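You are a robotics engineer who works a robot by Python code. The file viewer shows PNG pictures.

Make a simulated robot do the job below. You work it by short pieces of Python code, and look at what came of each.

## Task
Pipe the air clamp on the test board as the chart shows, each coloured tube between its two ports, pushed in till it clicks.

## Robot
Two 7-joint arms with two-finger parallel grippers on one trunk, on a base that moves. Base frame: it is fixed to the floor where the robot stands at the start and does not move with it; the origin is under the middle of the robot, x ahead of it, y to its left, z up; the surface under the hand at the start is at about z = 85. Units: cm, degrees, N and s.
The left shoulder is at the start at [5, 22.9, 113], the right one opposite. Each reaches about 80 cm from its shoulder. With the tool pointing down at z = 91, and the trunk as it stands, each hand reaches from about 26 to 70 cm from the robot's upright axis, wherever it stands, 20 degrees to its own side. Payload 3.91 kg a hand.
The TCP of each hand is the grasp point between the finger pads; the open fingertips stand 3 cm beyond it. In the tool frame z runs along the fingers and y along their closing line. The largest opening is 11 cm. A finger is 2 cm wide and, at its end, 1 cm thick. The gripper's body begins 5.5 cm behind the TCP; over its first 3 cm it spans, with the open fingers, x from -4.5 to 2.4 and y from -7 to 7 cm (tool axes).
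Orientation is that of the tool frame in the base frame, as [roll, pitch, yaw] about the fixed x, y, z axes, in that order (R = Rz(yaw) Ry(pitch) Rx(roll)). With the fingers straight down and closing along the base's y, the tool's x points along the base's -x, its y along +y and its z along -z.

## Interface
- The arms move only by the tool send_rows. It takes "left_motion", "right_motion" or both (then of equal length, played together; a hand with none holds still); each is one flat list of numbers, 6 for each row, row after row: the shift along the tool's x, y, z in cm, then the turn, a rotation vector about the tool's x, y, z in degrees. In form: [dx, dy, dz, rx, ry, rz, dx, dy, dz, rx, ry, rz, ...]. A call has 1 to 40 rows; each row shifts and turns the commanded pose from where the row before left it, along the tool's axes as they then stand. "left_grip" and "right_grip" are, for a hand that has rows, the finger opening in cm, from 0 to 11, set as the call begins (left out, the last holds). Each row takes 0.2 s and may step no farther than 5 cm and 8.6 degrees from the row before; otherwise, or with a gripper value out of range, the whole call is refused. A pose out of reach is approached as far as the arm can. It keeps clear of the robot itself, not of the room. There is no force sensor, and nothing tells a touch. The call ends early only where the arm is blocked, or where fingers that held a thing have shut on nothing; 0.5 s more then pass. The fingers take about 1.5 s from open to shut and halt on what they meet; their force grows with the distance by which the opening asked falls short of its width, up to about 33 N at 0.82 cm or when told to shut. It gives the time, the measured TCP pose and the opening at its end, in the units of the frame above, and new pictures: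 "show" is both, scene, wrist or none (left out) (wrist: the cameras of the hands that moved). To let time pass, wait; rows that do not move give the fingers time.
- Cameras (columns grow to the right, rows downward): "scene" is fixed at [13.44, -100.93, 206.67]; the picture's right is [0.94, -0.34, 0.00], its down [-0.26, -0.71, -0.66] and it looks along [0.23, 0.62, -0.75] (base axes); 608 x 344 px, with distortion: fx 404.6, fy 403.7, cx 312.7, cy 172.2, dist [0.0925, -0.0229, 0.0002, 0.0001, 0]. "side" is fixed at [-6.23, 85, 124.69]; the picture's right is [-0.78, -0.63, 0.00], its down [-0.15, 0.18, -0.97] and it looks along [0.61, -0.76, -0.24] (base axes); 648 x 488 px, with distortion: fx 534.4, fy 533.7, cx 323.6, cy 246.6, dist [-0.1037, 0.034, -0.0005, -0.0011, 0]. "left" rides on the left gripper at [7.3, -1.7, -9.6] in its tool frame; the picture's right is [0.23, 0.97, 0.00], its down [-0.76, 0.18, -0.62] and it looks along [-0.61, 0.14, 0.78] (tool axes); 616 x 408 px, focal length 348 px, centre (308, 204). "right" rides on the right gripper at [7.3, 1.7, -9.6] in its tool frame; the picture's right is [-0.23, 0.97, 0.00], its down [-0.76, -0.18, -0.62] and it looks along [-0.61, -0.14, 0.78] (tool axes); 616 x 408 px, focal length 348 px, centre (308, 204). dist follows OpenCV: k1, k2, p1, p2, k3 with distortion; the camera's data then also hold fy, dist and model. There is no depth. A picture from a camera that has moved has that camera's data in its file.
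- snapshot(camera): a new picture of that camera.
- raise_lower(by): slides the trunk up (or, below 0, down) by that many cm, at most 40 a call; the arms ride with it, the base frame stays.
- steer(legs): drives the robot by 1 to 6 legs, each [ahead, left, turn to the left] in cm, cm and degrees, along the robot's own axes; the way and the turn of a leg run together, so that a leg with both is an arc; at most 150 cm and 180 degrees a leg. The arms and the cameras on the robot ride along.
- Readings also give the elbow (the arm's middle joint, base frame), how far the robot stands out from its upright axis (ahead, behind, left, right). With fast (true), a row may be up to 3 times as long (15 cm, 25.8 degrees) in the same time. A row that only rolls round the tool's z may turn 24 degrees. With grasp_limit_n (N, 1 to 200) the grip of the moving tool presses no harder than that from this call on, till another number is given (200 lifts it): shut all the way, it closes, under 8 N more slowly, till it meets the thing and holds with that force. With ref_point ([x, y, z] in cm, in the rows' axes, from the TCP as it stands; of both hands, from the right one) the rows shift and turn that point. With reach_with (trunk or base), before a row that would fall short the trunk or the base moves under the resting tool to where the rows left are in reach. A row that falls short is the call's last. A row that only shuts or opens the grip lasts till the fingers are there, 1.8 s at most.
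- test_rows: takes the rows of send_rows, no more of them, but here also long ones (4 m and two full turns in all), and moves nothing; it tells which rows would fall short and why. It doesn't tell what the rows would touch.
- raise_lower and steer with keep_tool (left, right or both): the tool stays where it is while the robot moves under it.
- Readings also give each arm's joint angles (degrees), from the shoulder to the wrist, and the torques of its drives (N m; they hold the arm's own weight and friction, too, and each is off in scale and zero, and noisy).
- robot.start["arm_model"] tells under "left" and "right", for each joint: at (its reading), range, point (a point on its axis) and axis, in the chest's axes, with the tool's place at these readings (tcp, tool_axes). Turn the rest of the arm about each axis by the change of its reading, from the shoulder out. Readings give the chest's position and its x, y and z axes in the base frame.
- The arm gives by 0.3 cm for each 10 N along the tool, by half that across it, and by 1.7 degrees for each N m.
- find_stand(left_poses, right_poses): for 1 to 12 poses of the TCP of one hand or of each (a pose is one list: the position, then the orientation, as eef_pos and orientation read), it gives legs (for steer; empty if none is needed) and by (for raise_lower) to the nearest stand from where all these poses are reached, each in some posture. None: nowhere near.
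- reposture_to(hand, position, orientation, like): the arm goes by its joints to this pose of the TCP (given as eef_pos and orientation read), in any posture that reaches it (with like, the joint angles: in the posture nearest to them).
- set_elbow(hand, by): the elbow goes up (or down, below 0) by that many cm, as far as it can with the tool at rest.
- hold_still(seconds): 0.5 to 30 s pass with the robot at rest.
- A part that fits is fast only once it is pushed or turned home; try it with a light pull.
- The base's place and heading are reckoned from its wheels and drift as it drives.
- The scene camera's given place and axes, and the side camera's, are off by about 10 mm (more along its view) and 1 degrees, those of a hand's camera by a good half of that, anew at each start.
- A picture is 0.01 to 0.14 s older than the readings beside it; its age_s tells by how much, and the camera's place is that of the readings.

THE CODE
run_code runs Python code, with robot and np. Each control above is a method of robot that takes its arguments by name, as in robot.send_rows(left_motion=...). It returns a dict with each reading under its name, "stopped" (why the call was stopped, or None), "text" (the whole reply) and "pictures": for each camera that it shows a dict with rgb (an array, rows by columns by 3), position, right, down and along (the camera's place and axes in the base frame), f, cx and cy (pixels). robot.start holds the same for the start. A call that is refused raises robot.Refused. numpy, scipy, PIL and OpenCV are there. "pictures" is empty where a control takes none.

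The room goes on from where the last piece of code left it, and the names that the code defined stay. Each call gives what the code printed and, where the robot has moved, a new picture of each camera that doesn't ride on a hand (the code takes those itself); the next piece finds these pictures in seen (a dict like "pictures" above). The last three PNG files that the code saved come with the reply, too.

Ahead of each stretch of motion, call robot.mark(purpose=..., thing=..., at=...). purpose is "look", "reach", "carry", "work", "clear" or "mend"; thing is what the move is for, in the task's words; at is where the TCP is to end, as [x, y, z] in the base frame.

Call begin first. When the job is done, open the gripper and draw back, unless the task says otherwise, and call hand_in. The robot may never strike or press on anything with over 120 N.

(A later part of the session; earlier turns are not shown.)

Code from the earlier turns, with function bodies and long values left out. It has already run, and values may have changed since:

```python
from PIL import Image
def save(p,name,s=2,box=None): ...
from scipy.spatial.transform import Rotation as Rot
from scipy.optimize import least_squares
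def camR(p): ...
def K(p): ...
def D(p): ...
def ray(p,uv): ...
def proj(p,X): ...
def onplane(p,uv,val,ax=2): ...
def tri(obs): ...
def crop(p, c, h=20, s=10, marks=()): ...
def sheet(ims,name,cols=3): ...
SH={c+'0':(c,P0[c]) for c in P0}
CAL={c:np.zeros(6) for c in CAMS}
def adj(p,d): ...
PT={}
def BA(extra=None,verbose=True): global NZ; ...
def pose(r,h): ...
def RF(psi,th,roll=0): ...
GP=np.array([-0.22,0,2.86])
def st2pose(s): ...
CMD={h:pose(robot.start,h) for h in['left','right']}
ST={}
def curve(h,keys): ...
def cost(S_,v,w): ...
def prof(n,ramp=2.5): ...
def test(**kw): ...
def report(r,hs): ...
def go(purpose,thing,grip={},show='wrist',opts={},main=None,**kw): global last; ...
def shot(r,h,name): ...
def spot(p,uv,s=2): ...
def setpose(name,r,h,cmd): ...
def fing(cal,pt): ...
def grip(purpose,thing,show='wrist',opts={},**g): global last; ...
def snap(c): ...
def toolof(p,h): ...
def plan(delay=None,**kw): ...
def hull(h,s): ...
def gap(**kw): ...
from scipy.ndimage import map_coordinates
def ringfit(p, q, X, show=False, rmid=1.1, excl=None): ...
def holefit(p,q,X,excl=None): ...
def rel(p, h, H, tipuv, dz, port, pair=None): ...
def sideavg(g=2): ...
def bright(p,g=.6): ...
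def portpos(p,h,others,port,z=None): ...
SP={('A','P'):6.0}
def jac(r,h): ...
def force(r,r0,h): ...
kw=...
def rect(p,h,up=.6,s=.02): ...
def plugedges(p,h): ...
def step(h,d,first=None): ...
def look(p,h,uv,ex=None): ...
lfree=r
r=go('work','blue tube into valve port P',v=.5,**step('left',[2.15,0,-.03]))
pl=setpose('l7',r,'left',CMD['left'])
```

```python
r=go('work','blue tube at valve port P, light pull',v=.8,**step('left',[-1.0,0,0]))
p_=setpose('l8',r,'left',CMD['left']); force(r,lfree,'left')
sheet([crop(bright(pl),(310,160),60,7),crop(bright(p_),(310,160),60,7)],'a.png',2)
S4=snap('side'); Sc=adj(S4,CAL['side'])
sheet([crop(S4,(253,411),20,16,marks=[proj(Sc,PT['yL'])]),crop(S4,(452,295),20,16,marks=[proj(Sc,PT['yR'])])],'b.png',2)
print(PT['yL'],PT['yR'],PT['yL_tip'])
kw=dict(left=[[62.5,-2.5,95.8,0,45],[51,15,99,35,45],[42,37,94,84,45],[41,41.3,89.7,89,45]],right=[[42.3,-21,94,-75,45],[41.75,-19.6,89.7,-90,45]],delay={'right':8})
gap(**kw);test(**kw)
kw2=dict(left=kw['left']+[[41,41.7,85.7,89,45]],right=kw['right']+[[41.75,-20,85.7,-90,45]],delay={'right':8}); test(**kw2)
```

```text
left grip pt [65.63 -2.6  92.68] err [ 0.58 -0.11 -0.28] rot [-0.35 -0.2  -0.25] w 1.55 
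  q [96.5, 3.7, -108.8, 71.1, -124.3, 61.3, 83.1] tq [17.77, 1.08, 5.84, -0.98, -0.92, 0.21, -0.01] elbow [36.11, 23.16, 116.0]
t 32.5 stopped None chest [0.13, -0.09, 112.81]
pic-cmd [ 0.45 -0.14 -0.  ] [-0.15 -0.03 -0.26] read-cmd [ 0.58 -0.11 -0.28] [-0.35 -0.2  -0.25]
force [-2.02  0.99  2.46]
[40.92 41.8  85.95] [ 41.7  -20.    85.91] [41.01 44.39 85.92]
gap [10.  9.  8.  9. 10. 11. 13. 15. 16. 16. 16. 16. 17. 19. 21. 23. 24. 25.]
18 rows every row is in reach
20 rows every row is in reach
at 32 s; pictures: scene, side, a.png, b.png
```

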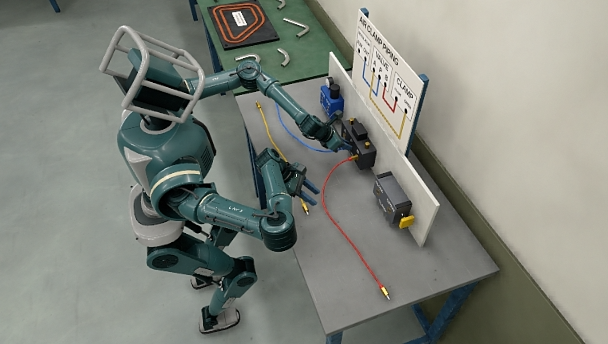

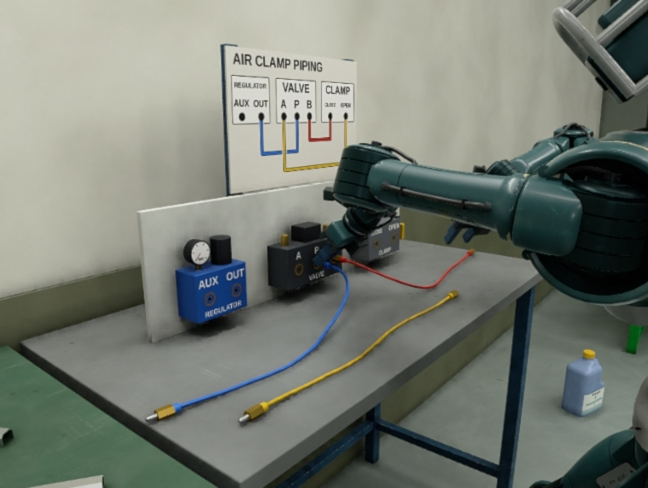

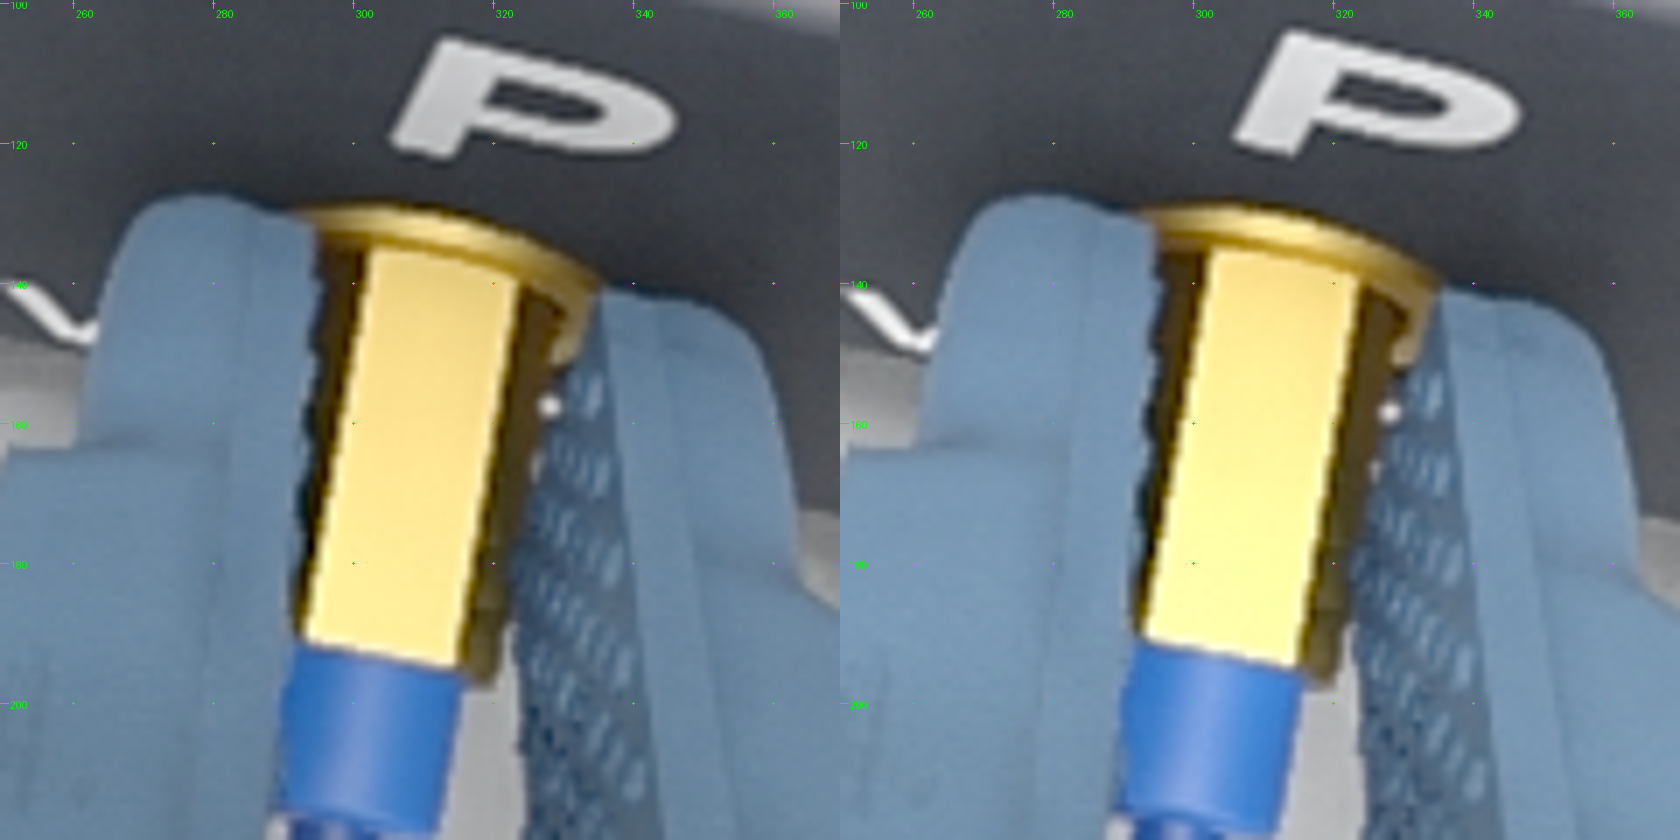

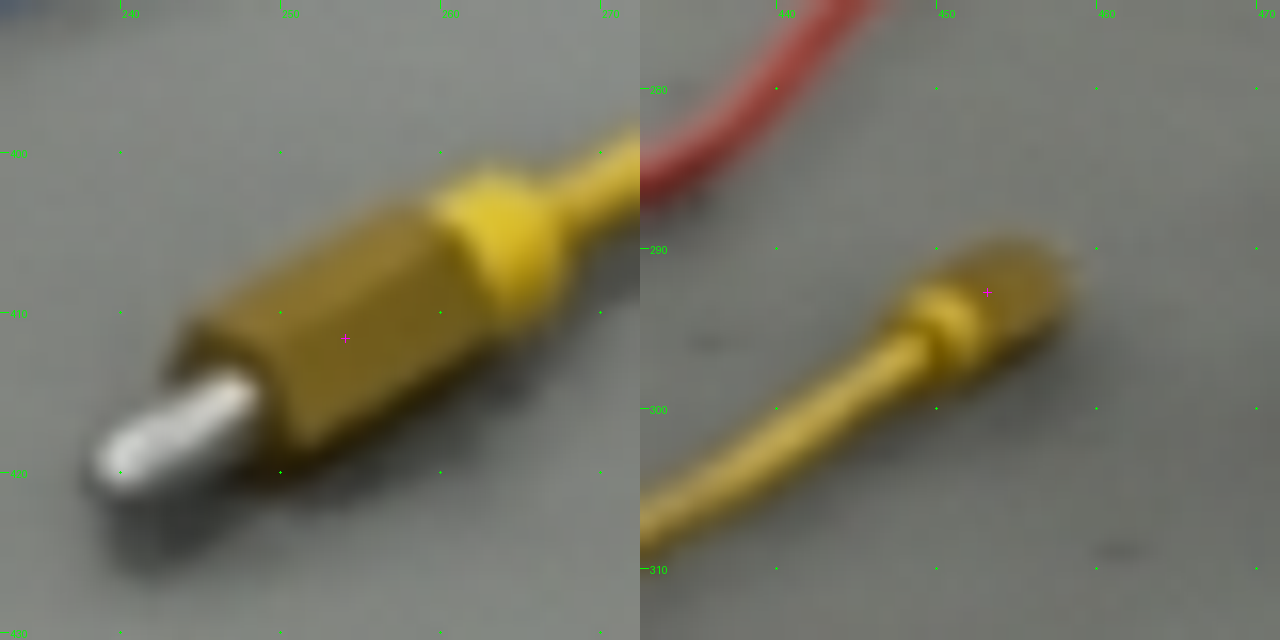

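```python
def rectw(p,h,z,xr,yr,s=.015):
    q=adj(p,CAL[h]); xs=np.arange(xr[1],xr[0],-s); ys=np.arange(yr[1],yr[0],-s)
    W=np.stack([*np.meshgrid(xs,ys,indexing='ij'),np.full((len(xs),len(ys)),z)],-1).reshape(-1,3)
    uv=proj(q,W); im=np.stack([map_coordinates(p['rgb'][...,c].astype(float),uv[:,::-1].T,order=3) for c in range(3)],-1).reshape(len(xs),len(ys),3)
    return np.clip(im,0,255),xs,ys
def seat(p,h,z,y):
    im,xs,ys=rectw(p,h,z,(62.5,67.3),(y-1.5,y+1.5)); pr_=im[np.abs(ys-y)<.2].mean(0) if 0 else im[:,np.abs(ys-y)<.2].mean(1)
    g=np.linalg.norm(np.gradient(pr_,axis=0),axis=1); from scipy.signal import find_peaks
    k=find_peaks(g,height=6)[0]; print(np.round(xs[k],2),np.round(g[k])); return Image.fromarray(im.astype(np.uint8)).resize((400,640))
t,R=p_['tool']; g=t+R@GP; t2,R2=SH['r10'][1]['tool']; g2=t2+R2@GP
sheet([seat(p_,'left',g[2]+.33,g[1]),seat(p_,'left',g[2]+.33,g[1]-6),seat(SH['r10'][1],'right',g2[2]+.61,g2[1])],'a.png',3)
```

```text
[66.97 66.88 66.8  66.73 66.64 64.24 63.28] [ 8. 70.  7. 44. 40. 59. 18.]
[66.94 66.85 66.77 66.7  66.62 64.22 64.15 63.26 63.19] [ 9. 65.  7. 33. 10. 35.  7. 11. 28.]
[67.22 67.15 66.88 66.8  66.74 66.67 66.58 66.5  64.25 64.19 64.13 63.23 63.17] [74. 10.  9. 84. 11. 56. 56. 10. 14. 83. 19. 19. 11.]
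at 32 s; pictures: a.png
```

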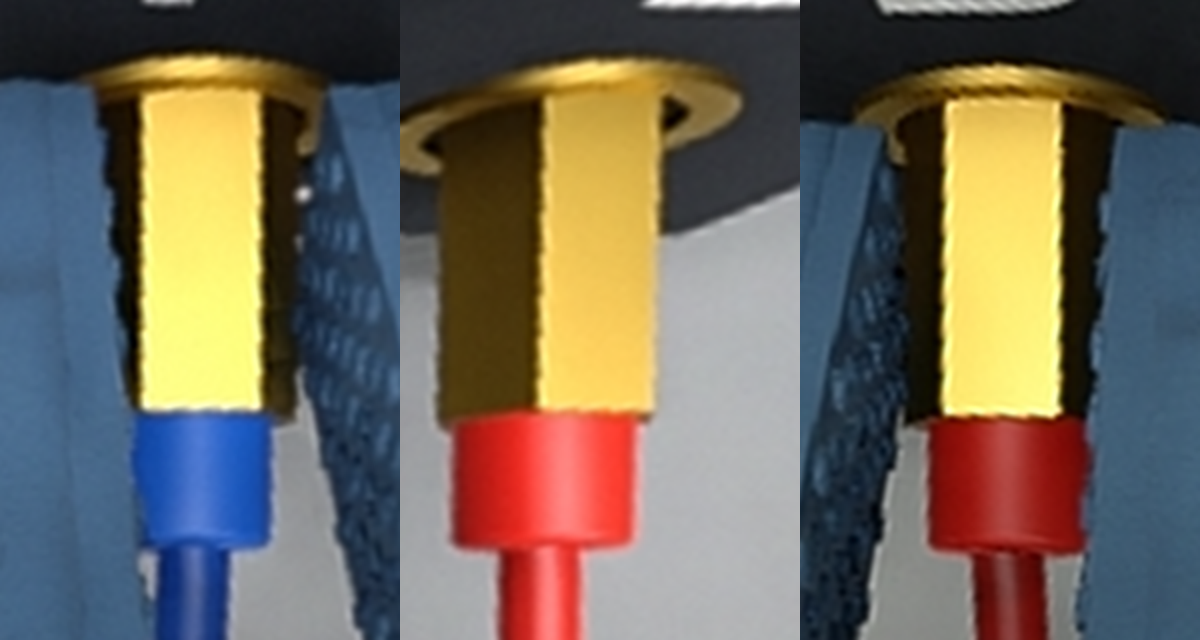

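```python
r=go('work','blue tube at valve port P, light pull',n=1,**step('left',[-.35,0,0]))
p9=setpose('l9',r,'left',CMD['left']); F=force(r,lfree,'left')
t,R=p9['tool']; g9=t+R@GP; seat(p9,'left',g9[2]+.33,g9[1]); print(g9-g)
if abs(g9[0]-g[0])<.15:
    r=go('clear','blue tube at valve port P',grip={'left':3.8},n=1,show='none',**step('left',[0,0,0]))
    r=go('reach','yellow tube, both plugs',main='left',**kw)
    pl=setpose('l10',r,'left',CMD['left']); pr=setpose('r12',r,'right',CMD['right'])
    sheet([crop(pl,(295,170),60,7,marks=[proj(adj(pl,CAL['left']),PT['yL'])]),crop(pr,(325,170),60,7,marks=[proj(adj(pr,CAL['right']),PT['yR'])])],'a.png',2)
    save(pl,'b.png',1.5)
```

```text
left grip pt [65.31 -2.56 92.89] err [ 0.58 -0.07 -0.09] rot [-0.35 -0.8  -0.16] w 1.55 
  q [96.6, 4.1, -108.9, 72.1, -125.4, 61.3, 84.2] tq [15.57, -0.56, 5.39, 1.21, 0.44, 1.09, 0.0] elbow [35.77, 23.18, 115.83]
t 33.0 stopped None chest [0.16, -0.03, 112.93]
pic-cmd [ 0.85  0.1  -0.07] [-0.27 -0.65 -0.3 ] read-cmd [ 0.58 -0.07 -0.09] [-0.35 -0.8  -0.16]
force [-12.67   3.98   2.63]
[67.21 66.88 66.79 66.64 66.55 64.13 63.17] [31.  7. 61. 36. 30. 59. 18.]
[-0.13  0.14  0.08]
left grip pt [64.9  -2.49 92.92] err [ 0.2  -0.02 -0.03] rot [-0.14 -0.    0.16] w 3.73 
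  q [96.9, 4.0, -108.8, 72.7, -124.5, 62.4, 84.2] tq [15.8, 0.99, 5.34, -1.74, -0.62, -0.23, -0.08] elbow [36.05, 23.09, 115.85]
t 33.9 stopped None chest [-0.03, 0.04, 112.82]
left grip pt [40.9  41.44 89.49] err [-0.1   0.15 -0.21] rot [-0.2  -0.14  0.16] w 3.73 
  q [106.1, 55.9, -125.2, 113.8, -115.4, 104.1, 146.6] tq [11.22, -1.31, 5.02, -0.09, -0.46, 0.57, -0.05] elbow [23.45, 47.7, 117.06]
right grip pt [ 41.8  -19.71  89.8 ] err [ 0.05 -0.11  0.09] rot [-0.2   0.07  0.13] w 3.75 
  q [105.6, 15.4, -123.0, 101.0, -87.5, 104.0, 169.4] tq [13.6, 0.74, 5.09, -1.12, -0.14, 0.66, 0.04] elbow [34.51, -29.61, 120.23]
t 38.0 stopped None chest [0.07, 0.07, 113.08]
pic-cmd [-0.07  0.11 -0.26] [-0.26  0.05  0.01] read-cmd [-0.1   0.15 -0.21] [-0.2  -0.14  0.16]
pic-cmd [-0.16 -0.02 -0.16] [-0.16  0.07  0.06] read-cmd [ 0.05 -0.11  0.09] [-0.2   0.07  0.13]
at 38 s; pictures: scene, side, a.png, b.png
```

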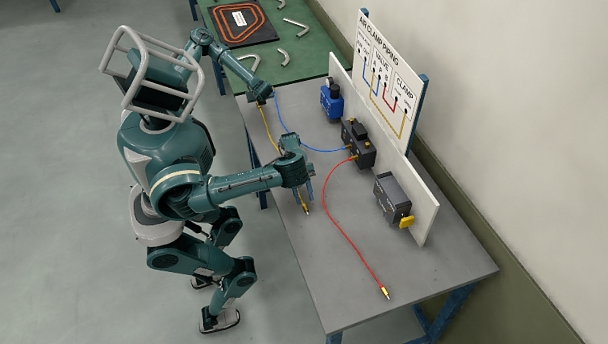

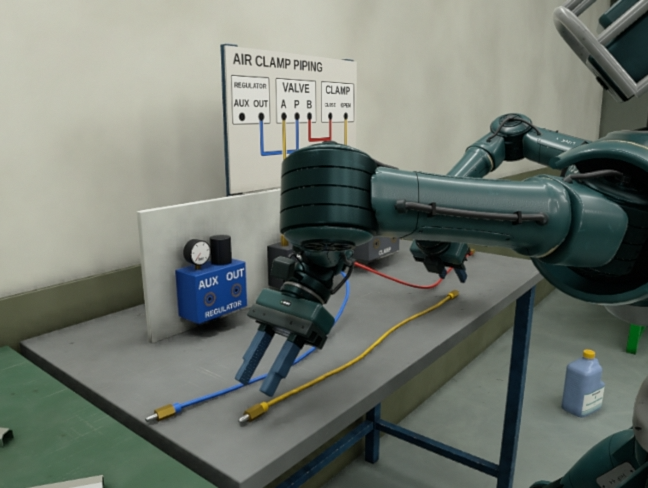

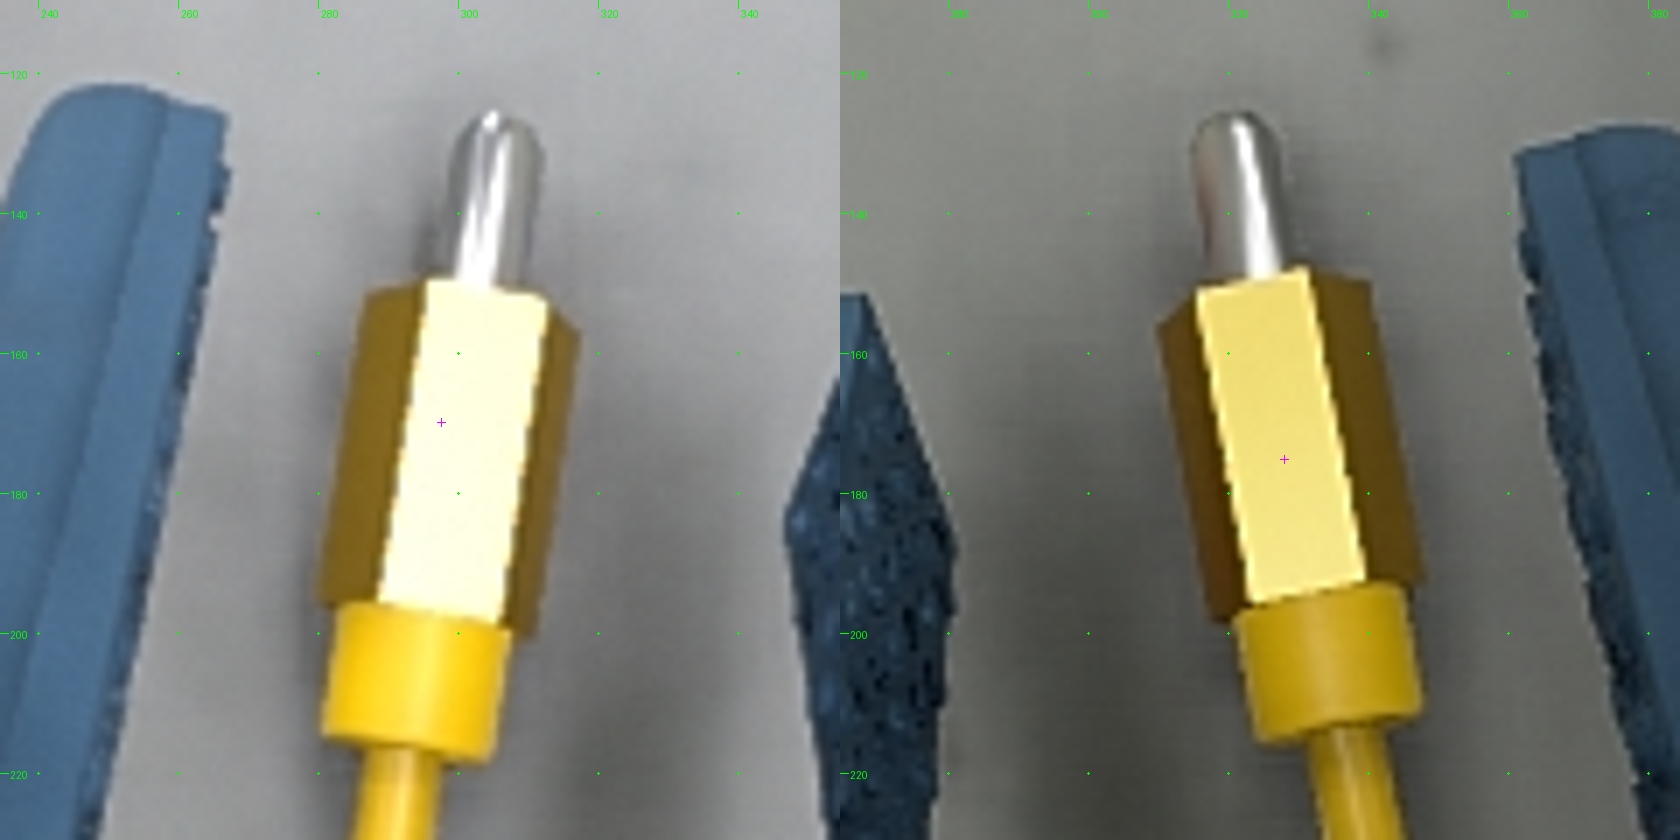

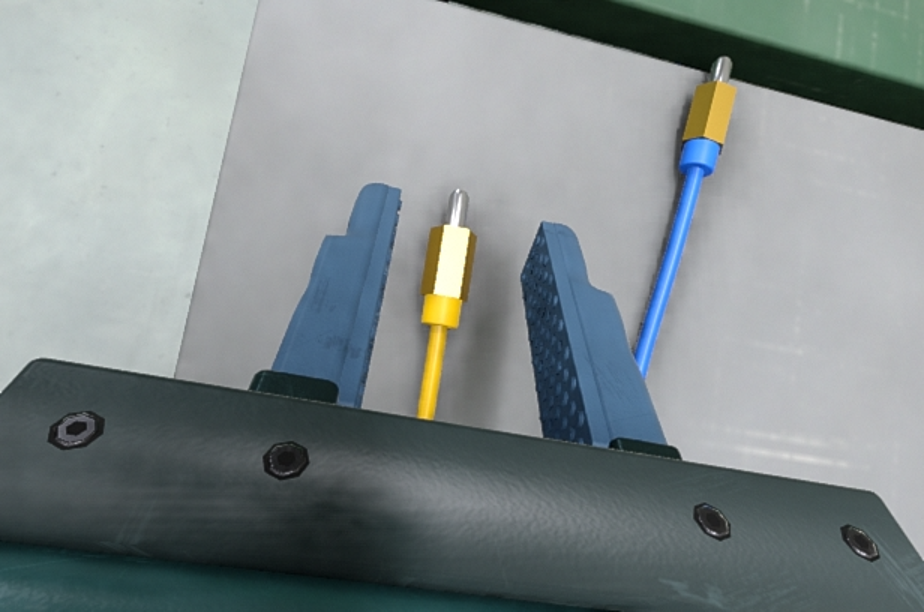

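```python
def hexfit(p,h,top,side,z=None):
    # corners: front-left, front-right, rear-left, rear-right (as in the picture)
    q=adj(p,CAL[h]); t,R=p['tool']; g=t+R@GP; psi=np.degrees(np.arctan2(R[1,2],R[0,2]))
    M=np.array([[x,y*w,zz] for w,zz in((.433,.75),(.866,0)) for x in(1.2,-1.2) for y in(1,-1)]); U=np.array(list(top)+list(side),float); ok=~np.isnan(U[:,0])
    f=lambda x:np.r_[(proj(q,x[:3]+M@Rot.from_euler('z',x[3],degrees=True).as_matrix().T)-U)[ok].ravel(),0 if z is None else 100*(x[2]-z)]
    s=least_squares(f,np.r_[g-[0,0,3],psi]); print(h,'plug',s.x,'minus grip',s.x[:3]-g,'dyaw %.1f'%(s.x[3]-psi),'rms %.2f'%np.sqrt(np.mean(s.fun**2))); return s.x
hexfit(SH['r1'][1],'right',[(316.2,147.5),(332.7,144.2),(323.5,192.7),(340.5,189.3)],[(310.7,152.5),(341.3,146.3),(317.7,195.3),(348.7,190)])
hexfit(SH['l1'][1],'left',[(290.3,143),(307,146.7),(282,189.3),(299.3,192.7)],[(281.5,146),(312,152.3),(273.3,189),(304.3,195.3)])
yl=hexfit(pl,'left',[(295.2,149),(313,152.3),(288.3,195.2),(306.2,198.3)],[(286.6,151.8),(317.5,157.3),(279.5,195.7),(311,200.7)])
yr=hexfit(pr,'right',[(315.3,151),(331.5,147.5),(323,195.6),(339.8,192.5)],[(309.7,156),(340.3,149.7),(317,198.7),(348.3,193)])
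```

```text
right plug [54.89  2.93 85.71 89.11] minus grip [ 0.11  0.53 -3.85] dyaw -0.9 rms 0.25
left plug [ 49.88 -13.98  85.92 -90.02] minus grip [ 0.2  -0.38 -3.93] dyaw 0.2 rms 0.38
left plug [41.06 41.54 85.64 90.7 ] minus grip [ 0.15  0.12 -3.82] dyaw 1.7 rms 0.40
right plug [ 41.66 -20.07  85.76 -90.03] minus grip [-0.04 -0.4  -3.91] dyaw -0.1 rms 0.17
at 38 s; pictures: none, as the robot has not moved
```

```python
r=go('reach','yellow tube, both plugs',left=[[41.1,41.4,85.7,90.6,45]],right=[[41.7,-19.98,85.7,-90,45]],v=2)
pl=setpose('l11',r,'left',CMD['left']); pr=setpose('r13',r,'right',CMD['right'])
sheet([plugedges(pl,'left'),plugedges(pr,'right')],'a.png',2)
S5=sideavg(1.4); sheet([crop(S5,(256,405),30,14),crop(S5,(452,290),21,20)],'b.png',2)
```

```text
left grip pt [41.09 41.35 85.64] err [-0.01 -0.04 -0.06] rot [-0.1  -0.14  0.06] w 3.73 
  q [100.3, 53.5, -125.8, 110.1, -117.3, 100.8, 150.1] tq [11.25, -1.25, 5.02, 0.32, -0.36, 0.55, 0.02] elbow [24.53, 47.03, 115.64]
right grip pt [ 41.8  -20.08  85.65] err [ 0.1  -0.1  -0.05] rot [-0.    0.07 -0.07] w 3.76 
  q [100.9, 14.5, -125.4, 98.9, -91.1, 100.9, 170.7] tq [11.48, -0.1, 3.88, -1.19, -0.1, 0.32, 0.0] elbow [34.88, -28.84, 117.66]
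t 39.2 stopped None chest [0.06, 0.06, 113.09]
pic-cmd [0.07 0.02 0.05] [-0.14 -0.01 -0.03] read-cmd [-0.01 -0.04 -0.06] [-0.1  -0.14  0.06]
pic-cmd [-0.01 -0.   -0.18] [ 0.05  0.03 -0.06] read-cmd [ 0.1  -0.1  -0.05] [-0.    0.07 -0.07]
left edges [1.415, -1.05, -2.064, 0.42, -0.487] len 2.465 3.479 width 0.907 top above GP 0.96
right edges [1.312, -1.132, -2.213, 0.352, -0.53] len 2.444 3.525 width 0.882 top above GP 0.85
at 39 s; pictures: scene, side, a.png, b.png
```

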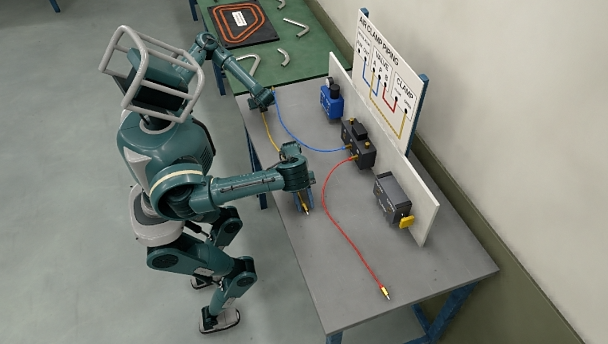

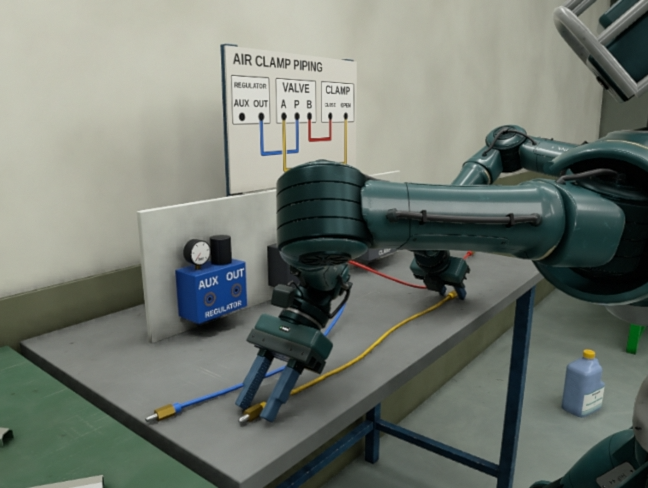

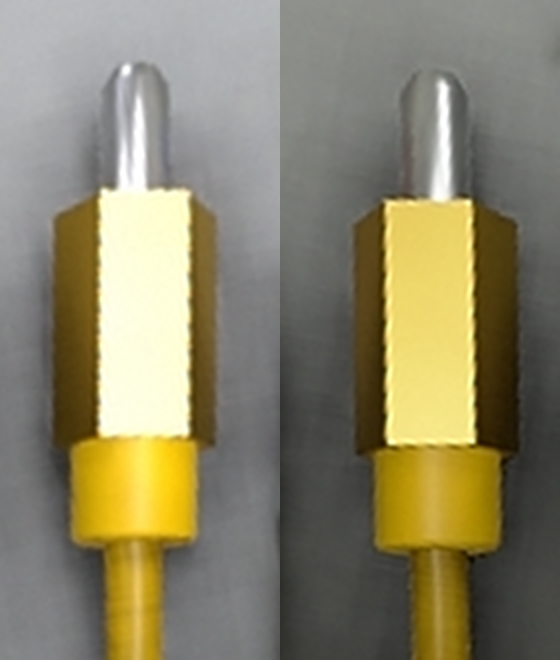

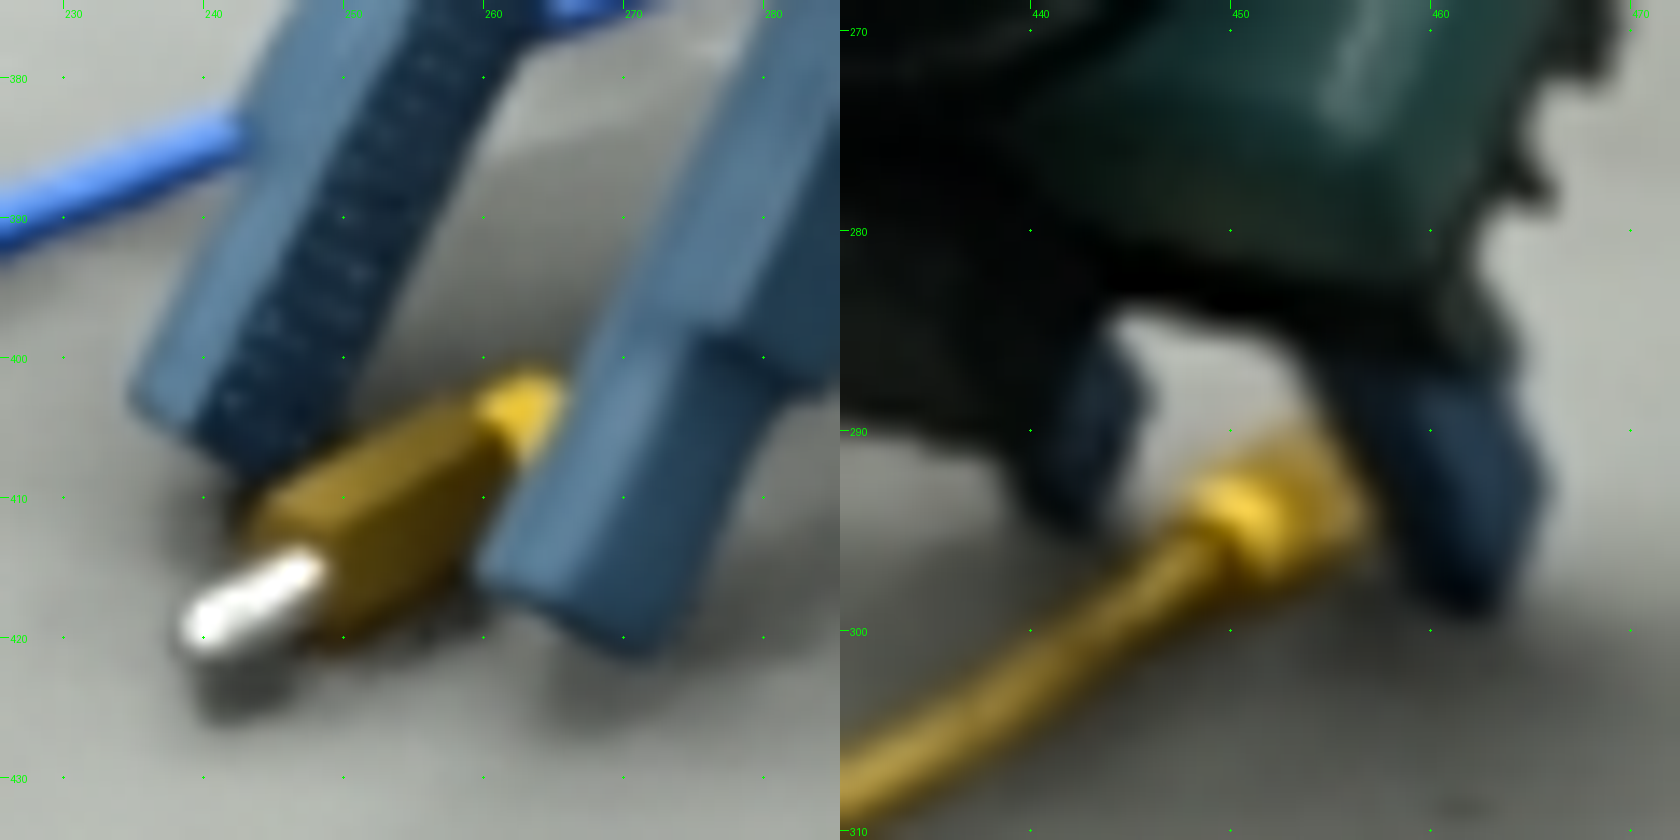

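```python
r=grip('reach','yellow tube, both plugs',left=0,right=0)
gl,gr=r['pictures']['left'],r['pictures']['right']
sheet([plugedges(gl,'left'),plugedges(gr,'right')],'a.png',2)
kw=dict(left=[[42,36,95,82,45],[52,16,103,40,45],[59.5,4.6,96,6,45],[62.6,3.5,92.68,0,45]],right=[[42.5,-20.7,95,-82,45],[52,-30,103,-40,45],[59.5,-34.3,96,-6,45],[62.6,-34.7,92.58,0,45]])
gap(**kw);test(**kw);o=plan(**kw)
print(np.c_[o['left'][1][:,:4],o['right'][1][:,:4],np.linalg.norm((o['left'][1]-o['right'][1])[:,:3],axis=1)].round(1))
```

```text
left grip pt [41.08 41.35 85.64] err [-0.03 -0.04 -0.06] rot [-0.2  -0.21 -0.01] w 1.53 
  q [100.4, 53.6, -125.8, 110.2, -117.3, 100.8, 150.1] tq [11.55, -0.62, 4.86, -0.16, -0.46, 0.54, -0.03] elbow [24.53, 47.03, 115.64]
right grip pt [ 41.79 -20.03  85.65] err [ 0.09 -0.05 -0.06] rot [-0.1  0.  -0.1] w 1.53 
  q [100.8, 14.4, -125.4, 98.8, -91.1, 101.0, 170.7] tq [11.73, 0.76, 3.9, -0.84, -0.08, 0.27, -0.02] elbow [35.0, -29.13, 117.53]
t 40.4 stopped None chest [0.06, 0.08, 113.08]
left edges [1.412, -1.057, -2.089, 0.426, -0.487] len 2.469 3.501 width 0.912 top above GP 0.98
right edges [1.369, -1.074, -2.168, 0.462, -0.426] len 2.443 3.538 width 0.889 top above GP 0.85
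gap [25. 24. 22. 20. 19. 18. 17. 17. 17. 17. 18. 19. 20. 20. 22. 23. 24. 24.]
18 rows every row is in reach
[[ 41.1  41.2  86.4  90.4  41.7 -20.   86.3 -90.   61.2]
 [ 41.2  40.5  88.3  89.5  41.8 -20.   88.2 -89.4  60.5]
 [ 41.4  38.9  91.5  86.9  42.  -20.2  91.4 -87.   59.1]
 [ 41.8  36.8  94.2  83.3  42.4 -20.6  94.5 -82.8  57.4]
 [ 42.6  34.1  96.5  78.6  43.5 -21.7  97.2 -76.5  55.8]
 [ 43.8  31.2  98.2  73.1  45.  -23.3  99.  -69.6  54.6]
 [ 45.2  28.2  99.7  67.2  46.6 -25.  100.5 -62.8  53.3]
 [ 46.8  25.2 100.9  60.9  48.3 -26.7 101.6 -55.9  51.9]
 [ 48.5  22.1 102.   54.2  49.9 -28.2 102.5 -49.1  50.3]
 [ 50.3  18.9 102.7  47.1  51.5 -29.6 103.  -42.2  48.5]
 [ 52.1  15.8 103.   39.5  53.  -30.7 102.8 -35.4  46.5]
 [ 53.7  12.9 102.4  31.9  54.3 -31.7 101.9 -28.5  44.6]
 [ 55.2  10.2 101.1  24.3  55.7 -32.6 100.6 -21.7  42.8]
 [ 56.7   7.7  99.3  16.7  57.1 -33.4  98.9 -14.8  41.1]
 [ 58.5   5.4  97.1   9.2  58.8 -34.1  96.8  -8.   39.5]
 [ 60.7   4.   94.7   3.1  60.9 -34.6  94.5  -2.6  38.5]
 [ 62.1   3.5  93.2   0.6  62.2 -34.7  93.1  -0.5  38.2]
 [ 62.6   3.5  92.7   0.   62.6 -34.7  92.6   0.   38.2]]
at 40 s; pictures: scene, side, a.png
```

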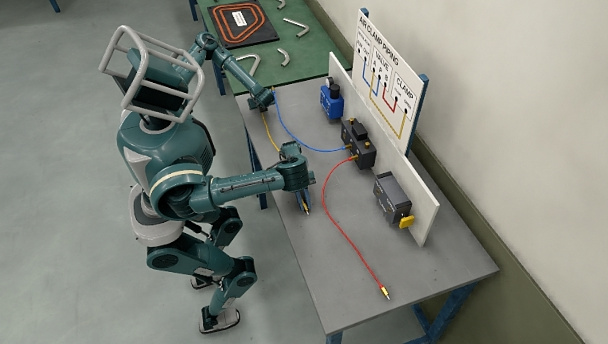

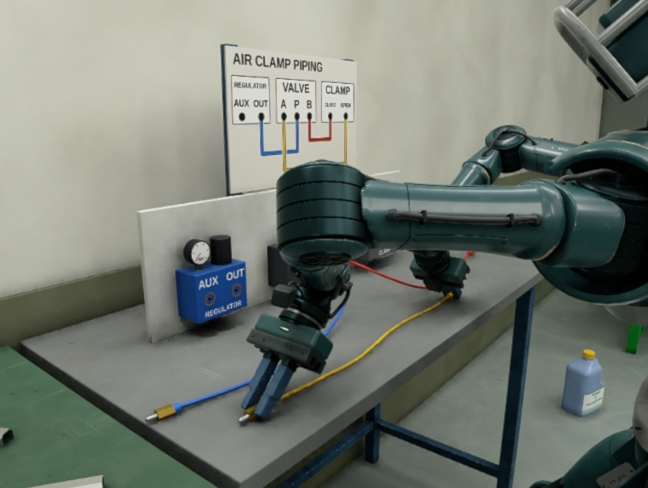

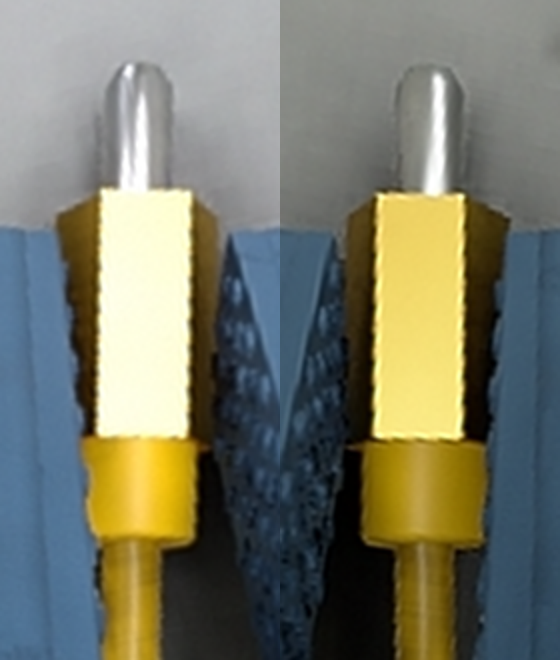

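```python
r=go('carry','yellow tube to valve port A and clamp port OPEN',main='left',**kw); free=r
pl=setpose('l12',r,'left',CMD['left']); pr=setpose('r14',r,'right',CMD['right'])
plugedges(pl,'left');plugedges(pr,'right')
save(pl,'a.png',2);save(pr,'b.png',2)
S5=sideavg(); sheet([crop(S5,(309,270),21,20),crop(S5,(400,238),21,20)],'c.png',2)
```

```text
left grip pt [62.72  3.57 92.7 ] err [0.12 0.07 0.01] rot [-0.07 -0.1   0.03] w 1.53 
  q [102.6, 14.3, -115.8, 87.2, -125.2, 59.2, 90.5] tq [16.36, 1.32, 5.69, -1.33, -0.77, -0.04, -0.04] elbow [35.04, 28.55, 118.71]
right grip pt [ 62.55 -34.98  92.7 ] err [-0.05 -0.26  0.12] rot [-0.21  0.   -0.31] w 1.53 
  q [106.0, 59.3, -120.4, 95.2, -120.8, 39.3, 55.4] tq [12.42, -2.54, 6.9, -0.89, -0.37, -0.36, 0.02] elbow [21.82, -48.63, 116.63]
t 44.5 stopped None chest [0.08, 0.06, 113.1]
pic-cmd [ 0.16  0.14 -0.06] [ 0.03  0.07 -0.09] read-cmd [0.12 0.07 0.01] [-0.07 -0.1   0.03]
pic-cmd [-0.24 -0.03 -0.24] [-0.16  0.01 -0.22] read-cmd [-0.05 -0.26  0.12] [-0.21  0.   -0.31]
left edges [1.399, -1.058, -2.066, 0.424, -0.478] len 2.457 3.464 width 0.902 top above GP 0.92
right edges [1.352, -1.089, -2.153, 0.458, -0.427] len 2.440 3.504 width 0.886 top above GP 0.83
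at 44 s; pictures: scene, side, a.png, b.png, c.png
```

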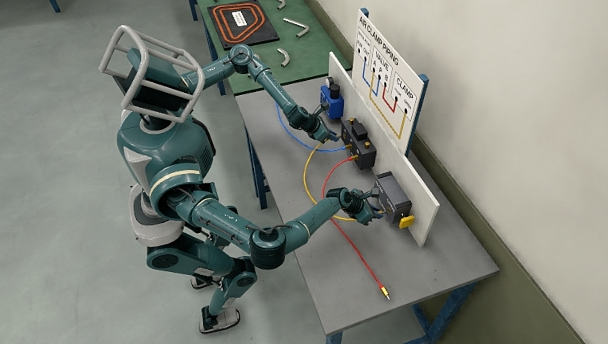

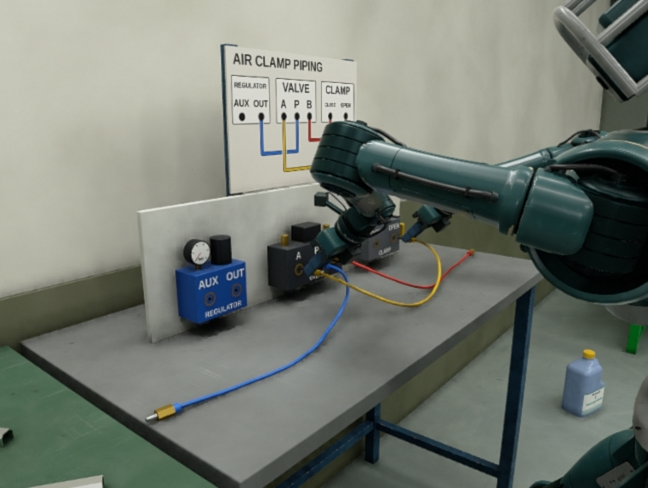

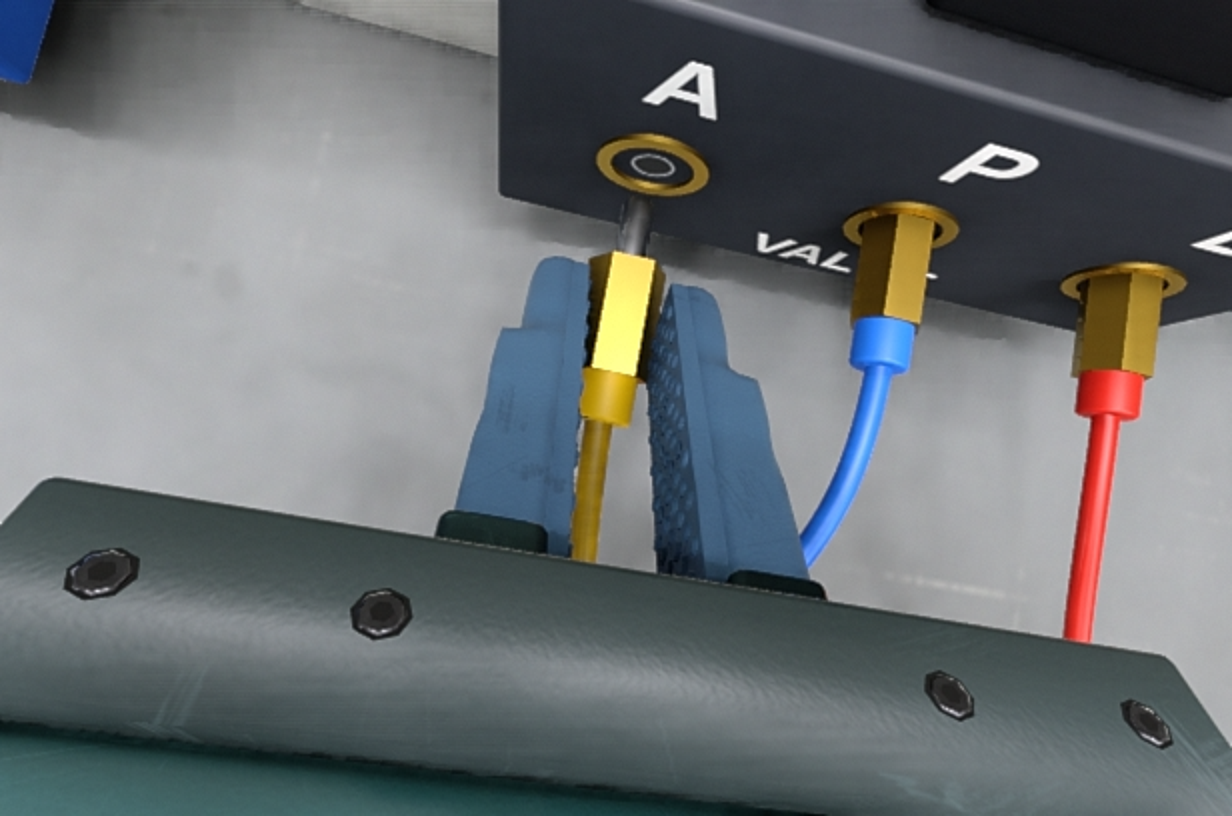

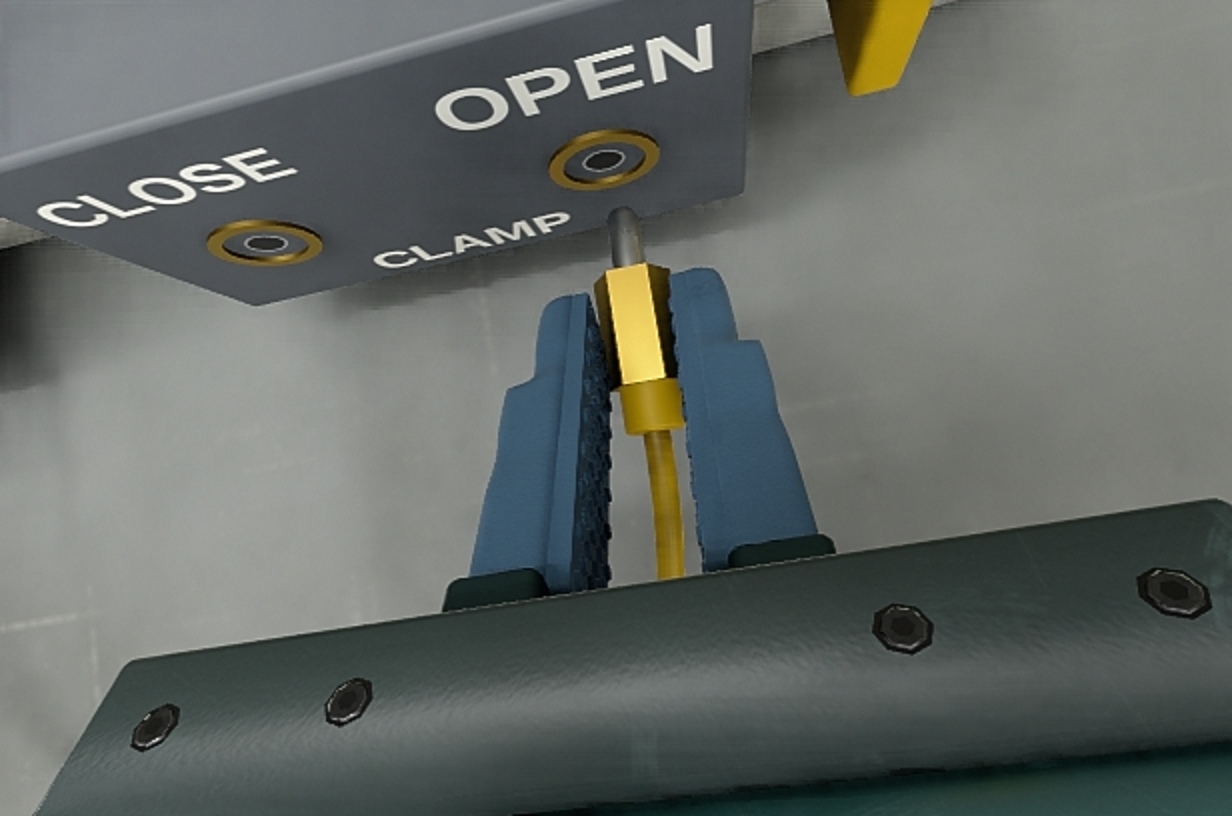

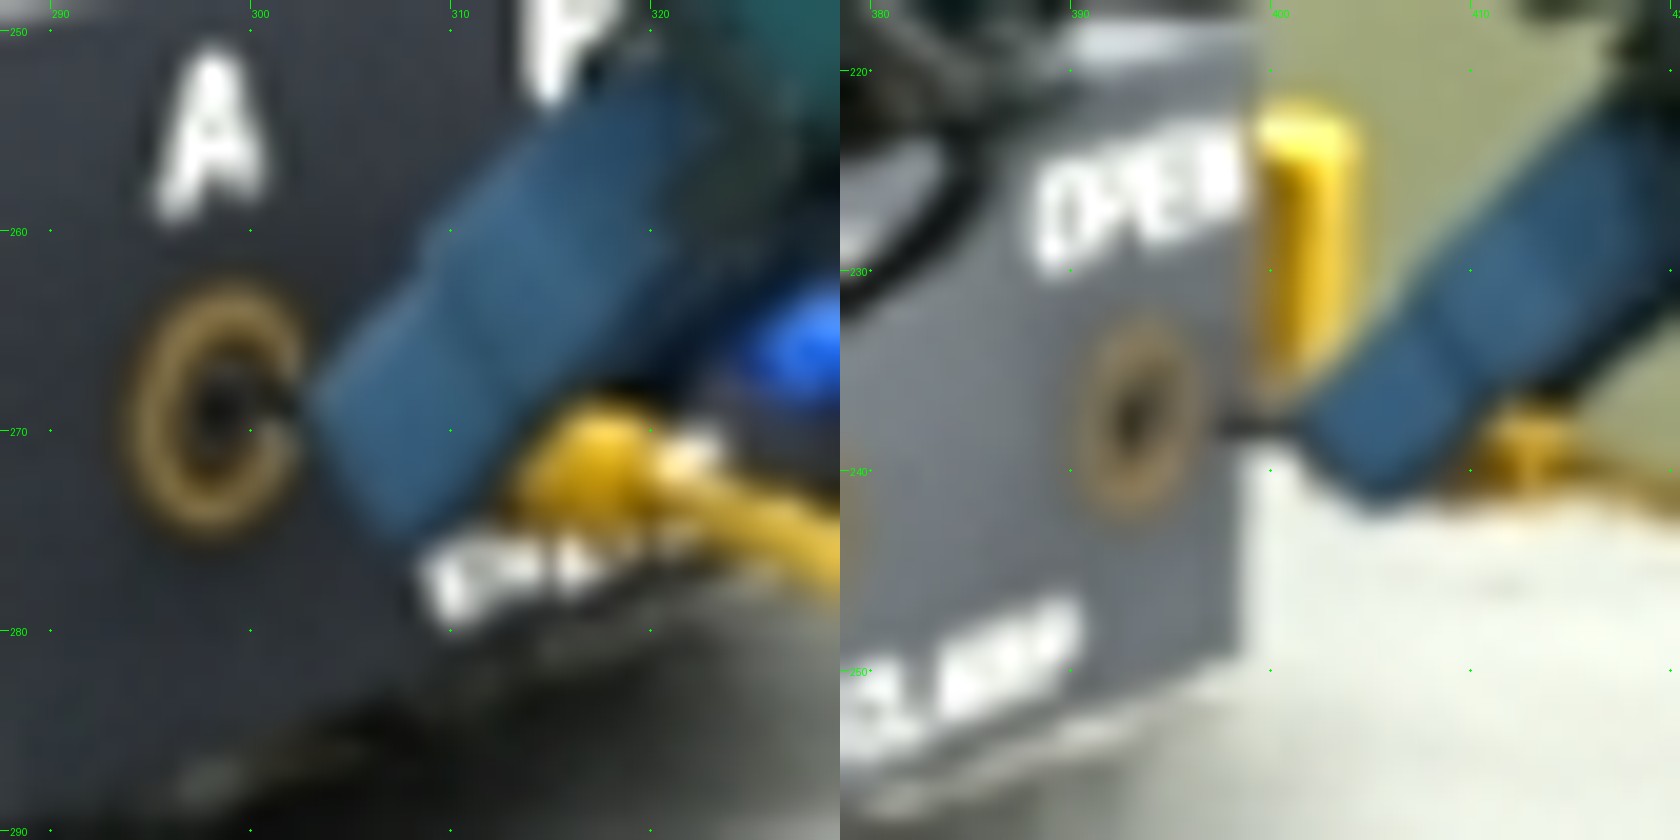

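```python
SP['CLOSE','OPEN']=8.4
portpos(pr,'right',['CLOSE','OPEN'],'OPEN')
portpos(pl,'left',['A'],'A',z=92.47)
def sidecheck(port,ring,collar,dy=0):
    e=np.array(ring)-proj(Sc,PT[port]); X=onplane(Sc,np.array(collar)-e,PT[port][1]+dy,ax=1); print(port,'collar-port',X-PT[port])
sidecheck('B',(333.3,257.5),(347.5,259.5)); sidecheck('P',(316.4,263),(331.7,265.5))
sidecheck('A',(298.4,269.1),(317.2,271.9),.2); sidecheck('OPEN',(393.4,237.3),(413,239.4),-.15)
```

```text
ring (array([ 66.4 , -26.44,  92.58]), np.float64(1.076), 60, np.float64(0.015)) hole [ 66.5  -26.41  92.51] 0.447 60 0.01
   ring (array([ 66.39, -34.75,  92.58]), np.float64(1.081), 60, np.float64(0.018)) hole [ 66.49 -34.75  92.5 ] 0.445 60 0.006
port [ 66.54 -34.74  92.4 ] grip [ 62.45 -34.86  92.52] port-grip [ 4.09  0.13 -0.12] px [301.37  79.99]
   ring (array([66.45,  3.4 , 92.49]), np.float64(1.082), 60, np.float64(0.026)) hole [66.55  3.39 92.4 ] 0.442 60 0.007
port [66.52  3.4  92.47] grip [62.74  3.6  92.66] port-grip [ 3.77 -0.2  -0.19] px [325.98  82.46]
B collar-port [-4.03  0.    0.18]
P collar-port [-4.27  0.    0.15]
A collar-port [-5.32  0.2   0.38]
OPEN collar-port [-5.86 -0.15  0.21]
at 44 s; pictures: none, as the robot has not moved
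```

```python
r=go('work','yellow tube into valve port A and clamp port OPEN',v=.6,**step('left',[.9,-.17,-.15],.45),**step('right',[1.22,.12,-.05],.6))
pl=setpose('l13',r,'left',CMD['left']); pr=setpose('r15',r,'right',CMD['right']); force(r,free,'left');force(r,free,'right')
sheet([crop(bright(pl,.5),(318,106),21,20),crop(bright(pr,.5),(311,110),21,20)],'a.png',2)
```

```text
left grip pt [63.69  3.28 92.51] err [ 0.19 -0.05 -0.03] rot [-0.07 -0.1   0.13] w 1.53 
  q [101.8, 13.3, -115.6, 84.7, -124.8, 58.5, 89.3] tq [15.81, 1.21, 5.77, -1.95, -0.83, -0.19, -0.07] elbow [34.8, 28.42, 118.59]
right grip pt [ 63.85 -34.68  92.49] err [ 0.04 -0.08 -0.04] rot [-0.21  0.1  -0.31] w 1.53 
  q [105.0, 56.9, -119.9, 91.9, -119.2, 38.6, 54.3] tq [12.04, -1.83, 6.86, -1.4, -0.3, -0.56, -0.09] elbow [23.19, -48.17, 116.62]
t 45.6 stopped None chest [0.09, 0.06, 113.1]
pic-cmd [ 0.24  0.17 -0.02] [0.11 0.19 0.06] read-cmd [ 0.19 -0.05 -0.03] [-0.07 -0.1   0.13]
pic-cmd [-0.07 -0.02 -0.15] [-0.1   0.05 -0.31] read-cmd [ 0.04 -0.08 -0.04] [-0.21  0.1  -0.31]
force [ 2.25 -0.79 -1.35]
force [ 1.91 -0.12 -1.05]
at 46 s; pictures: scene, side, a.png
```

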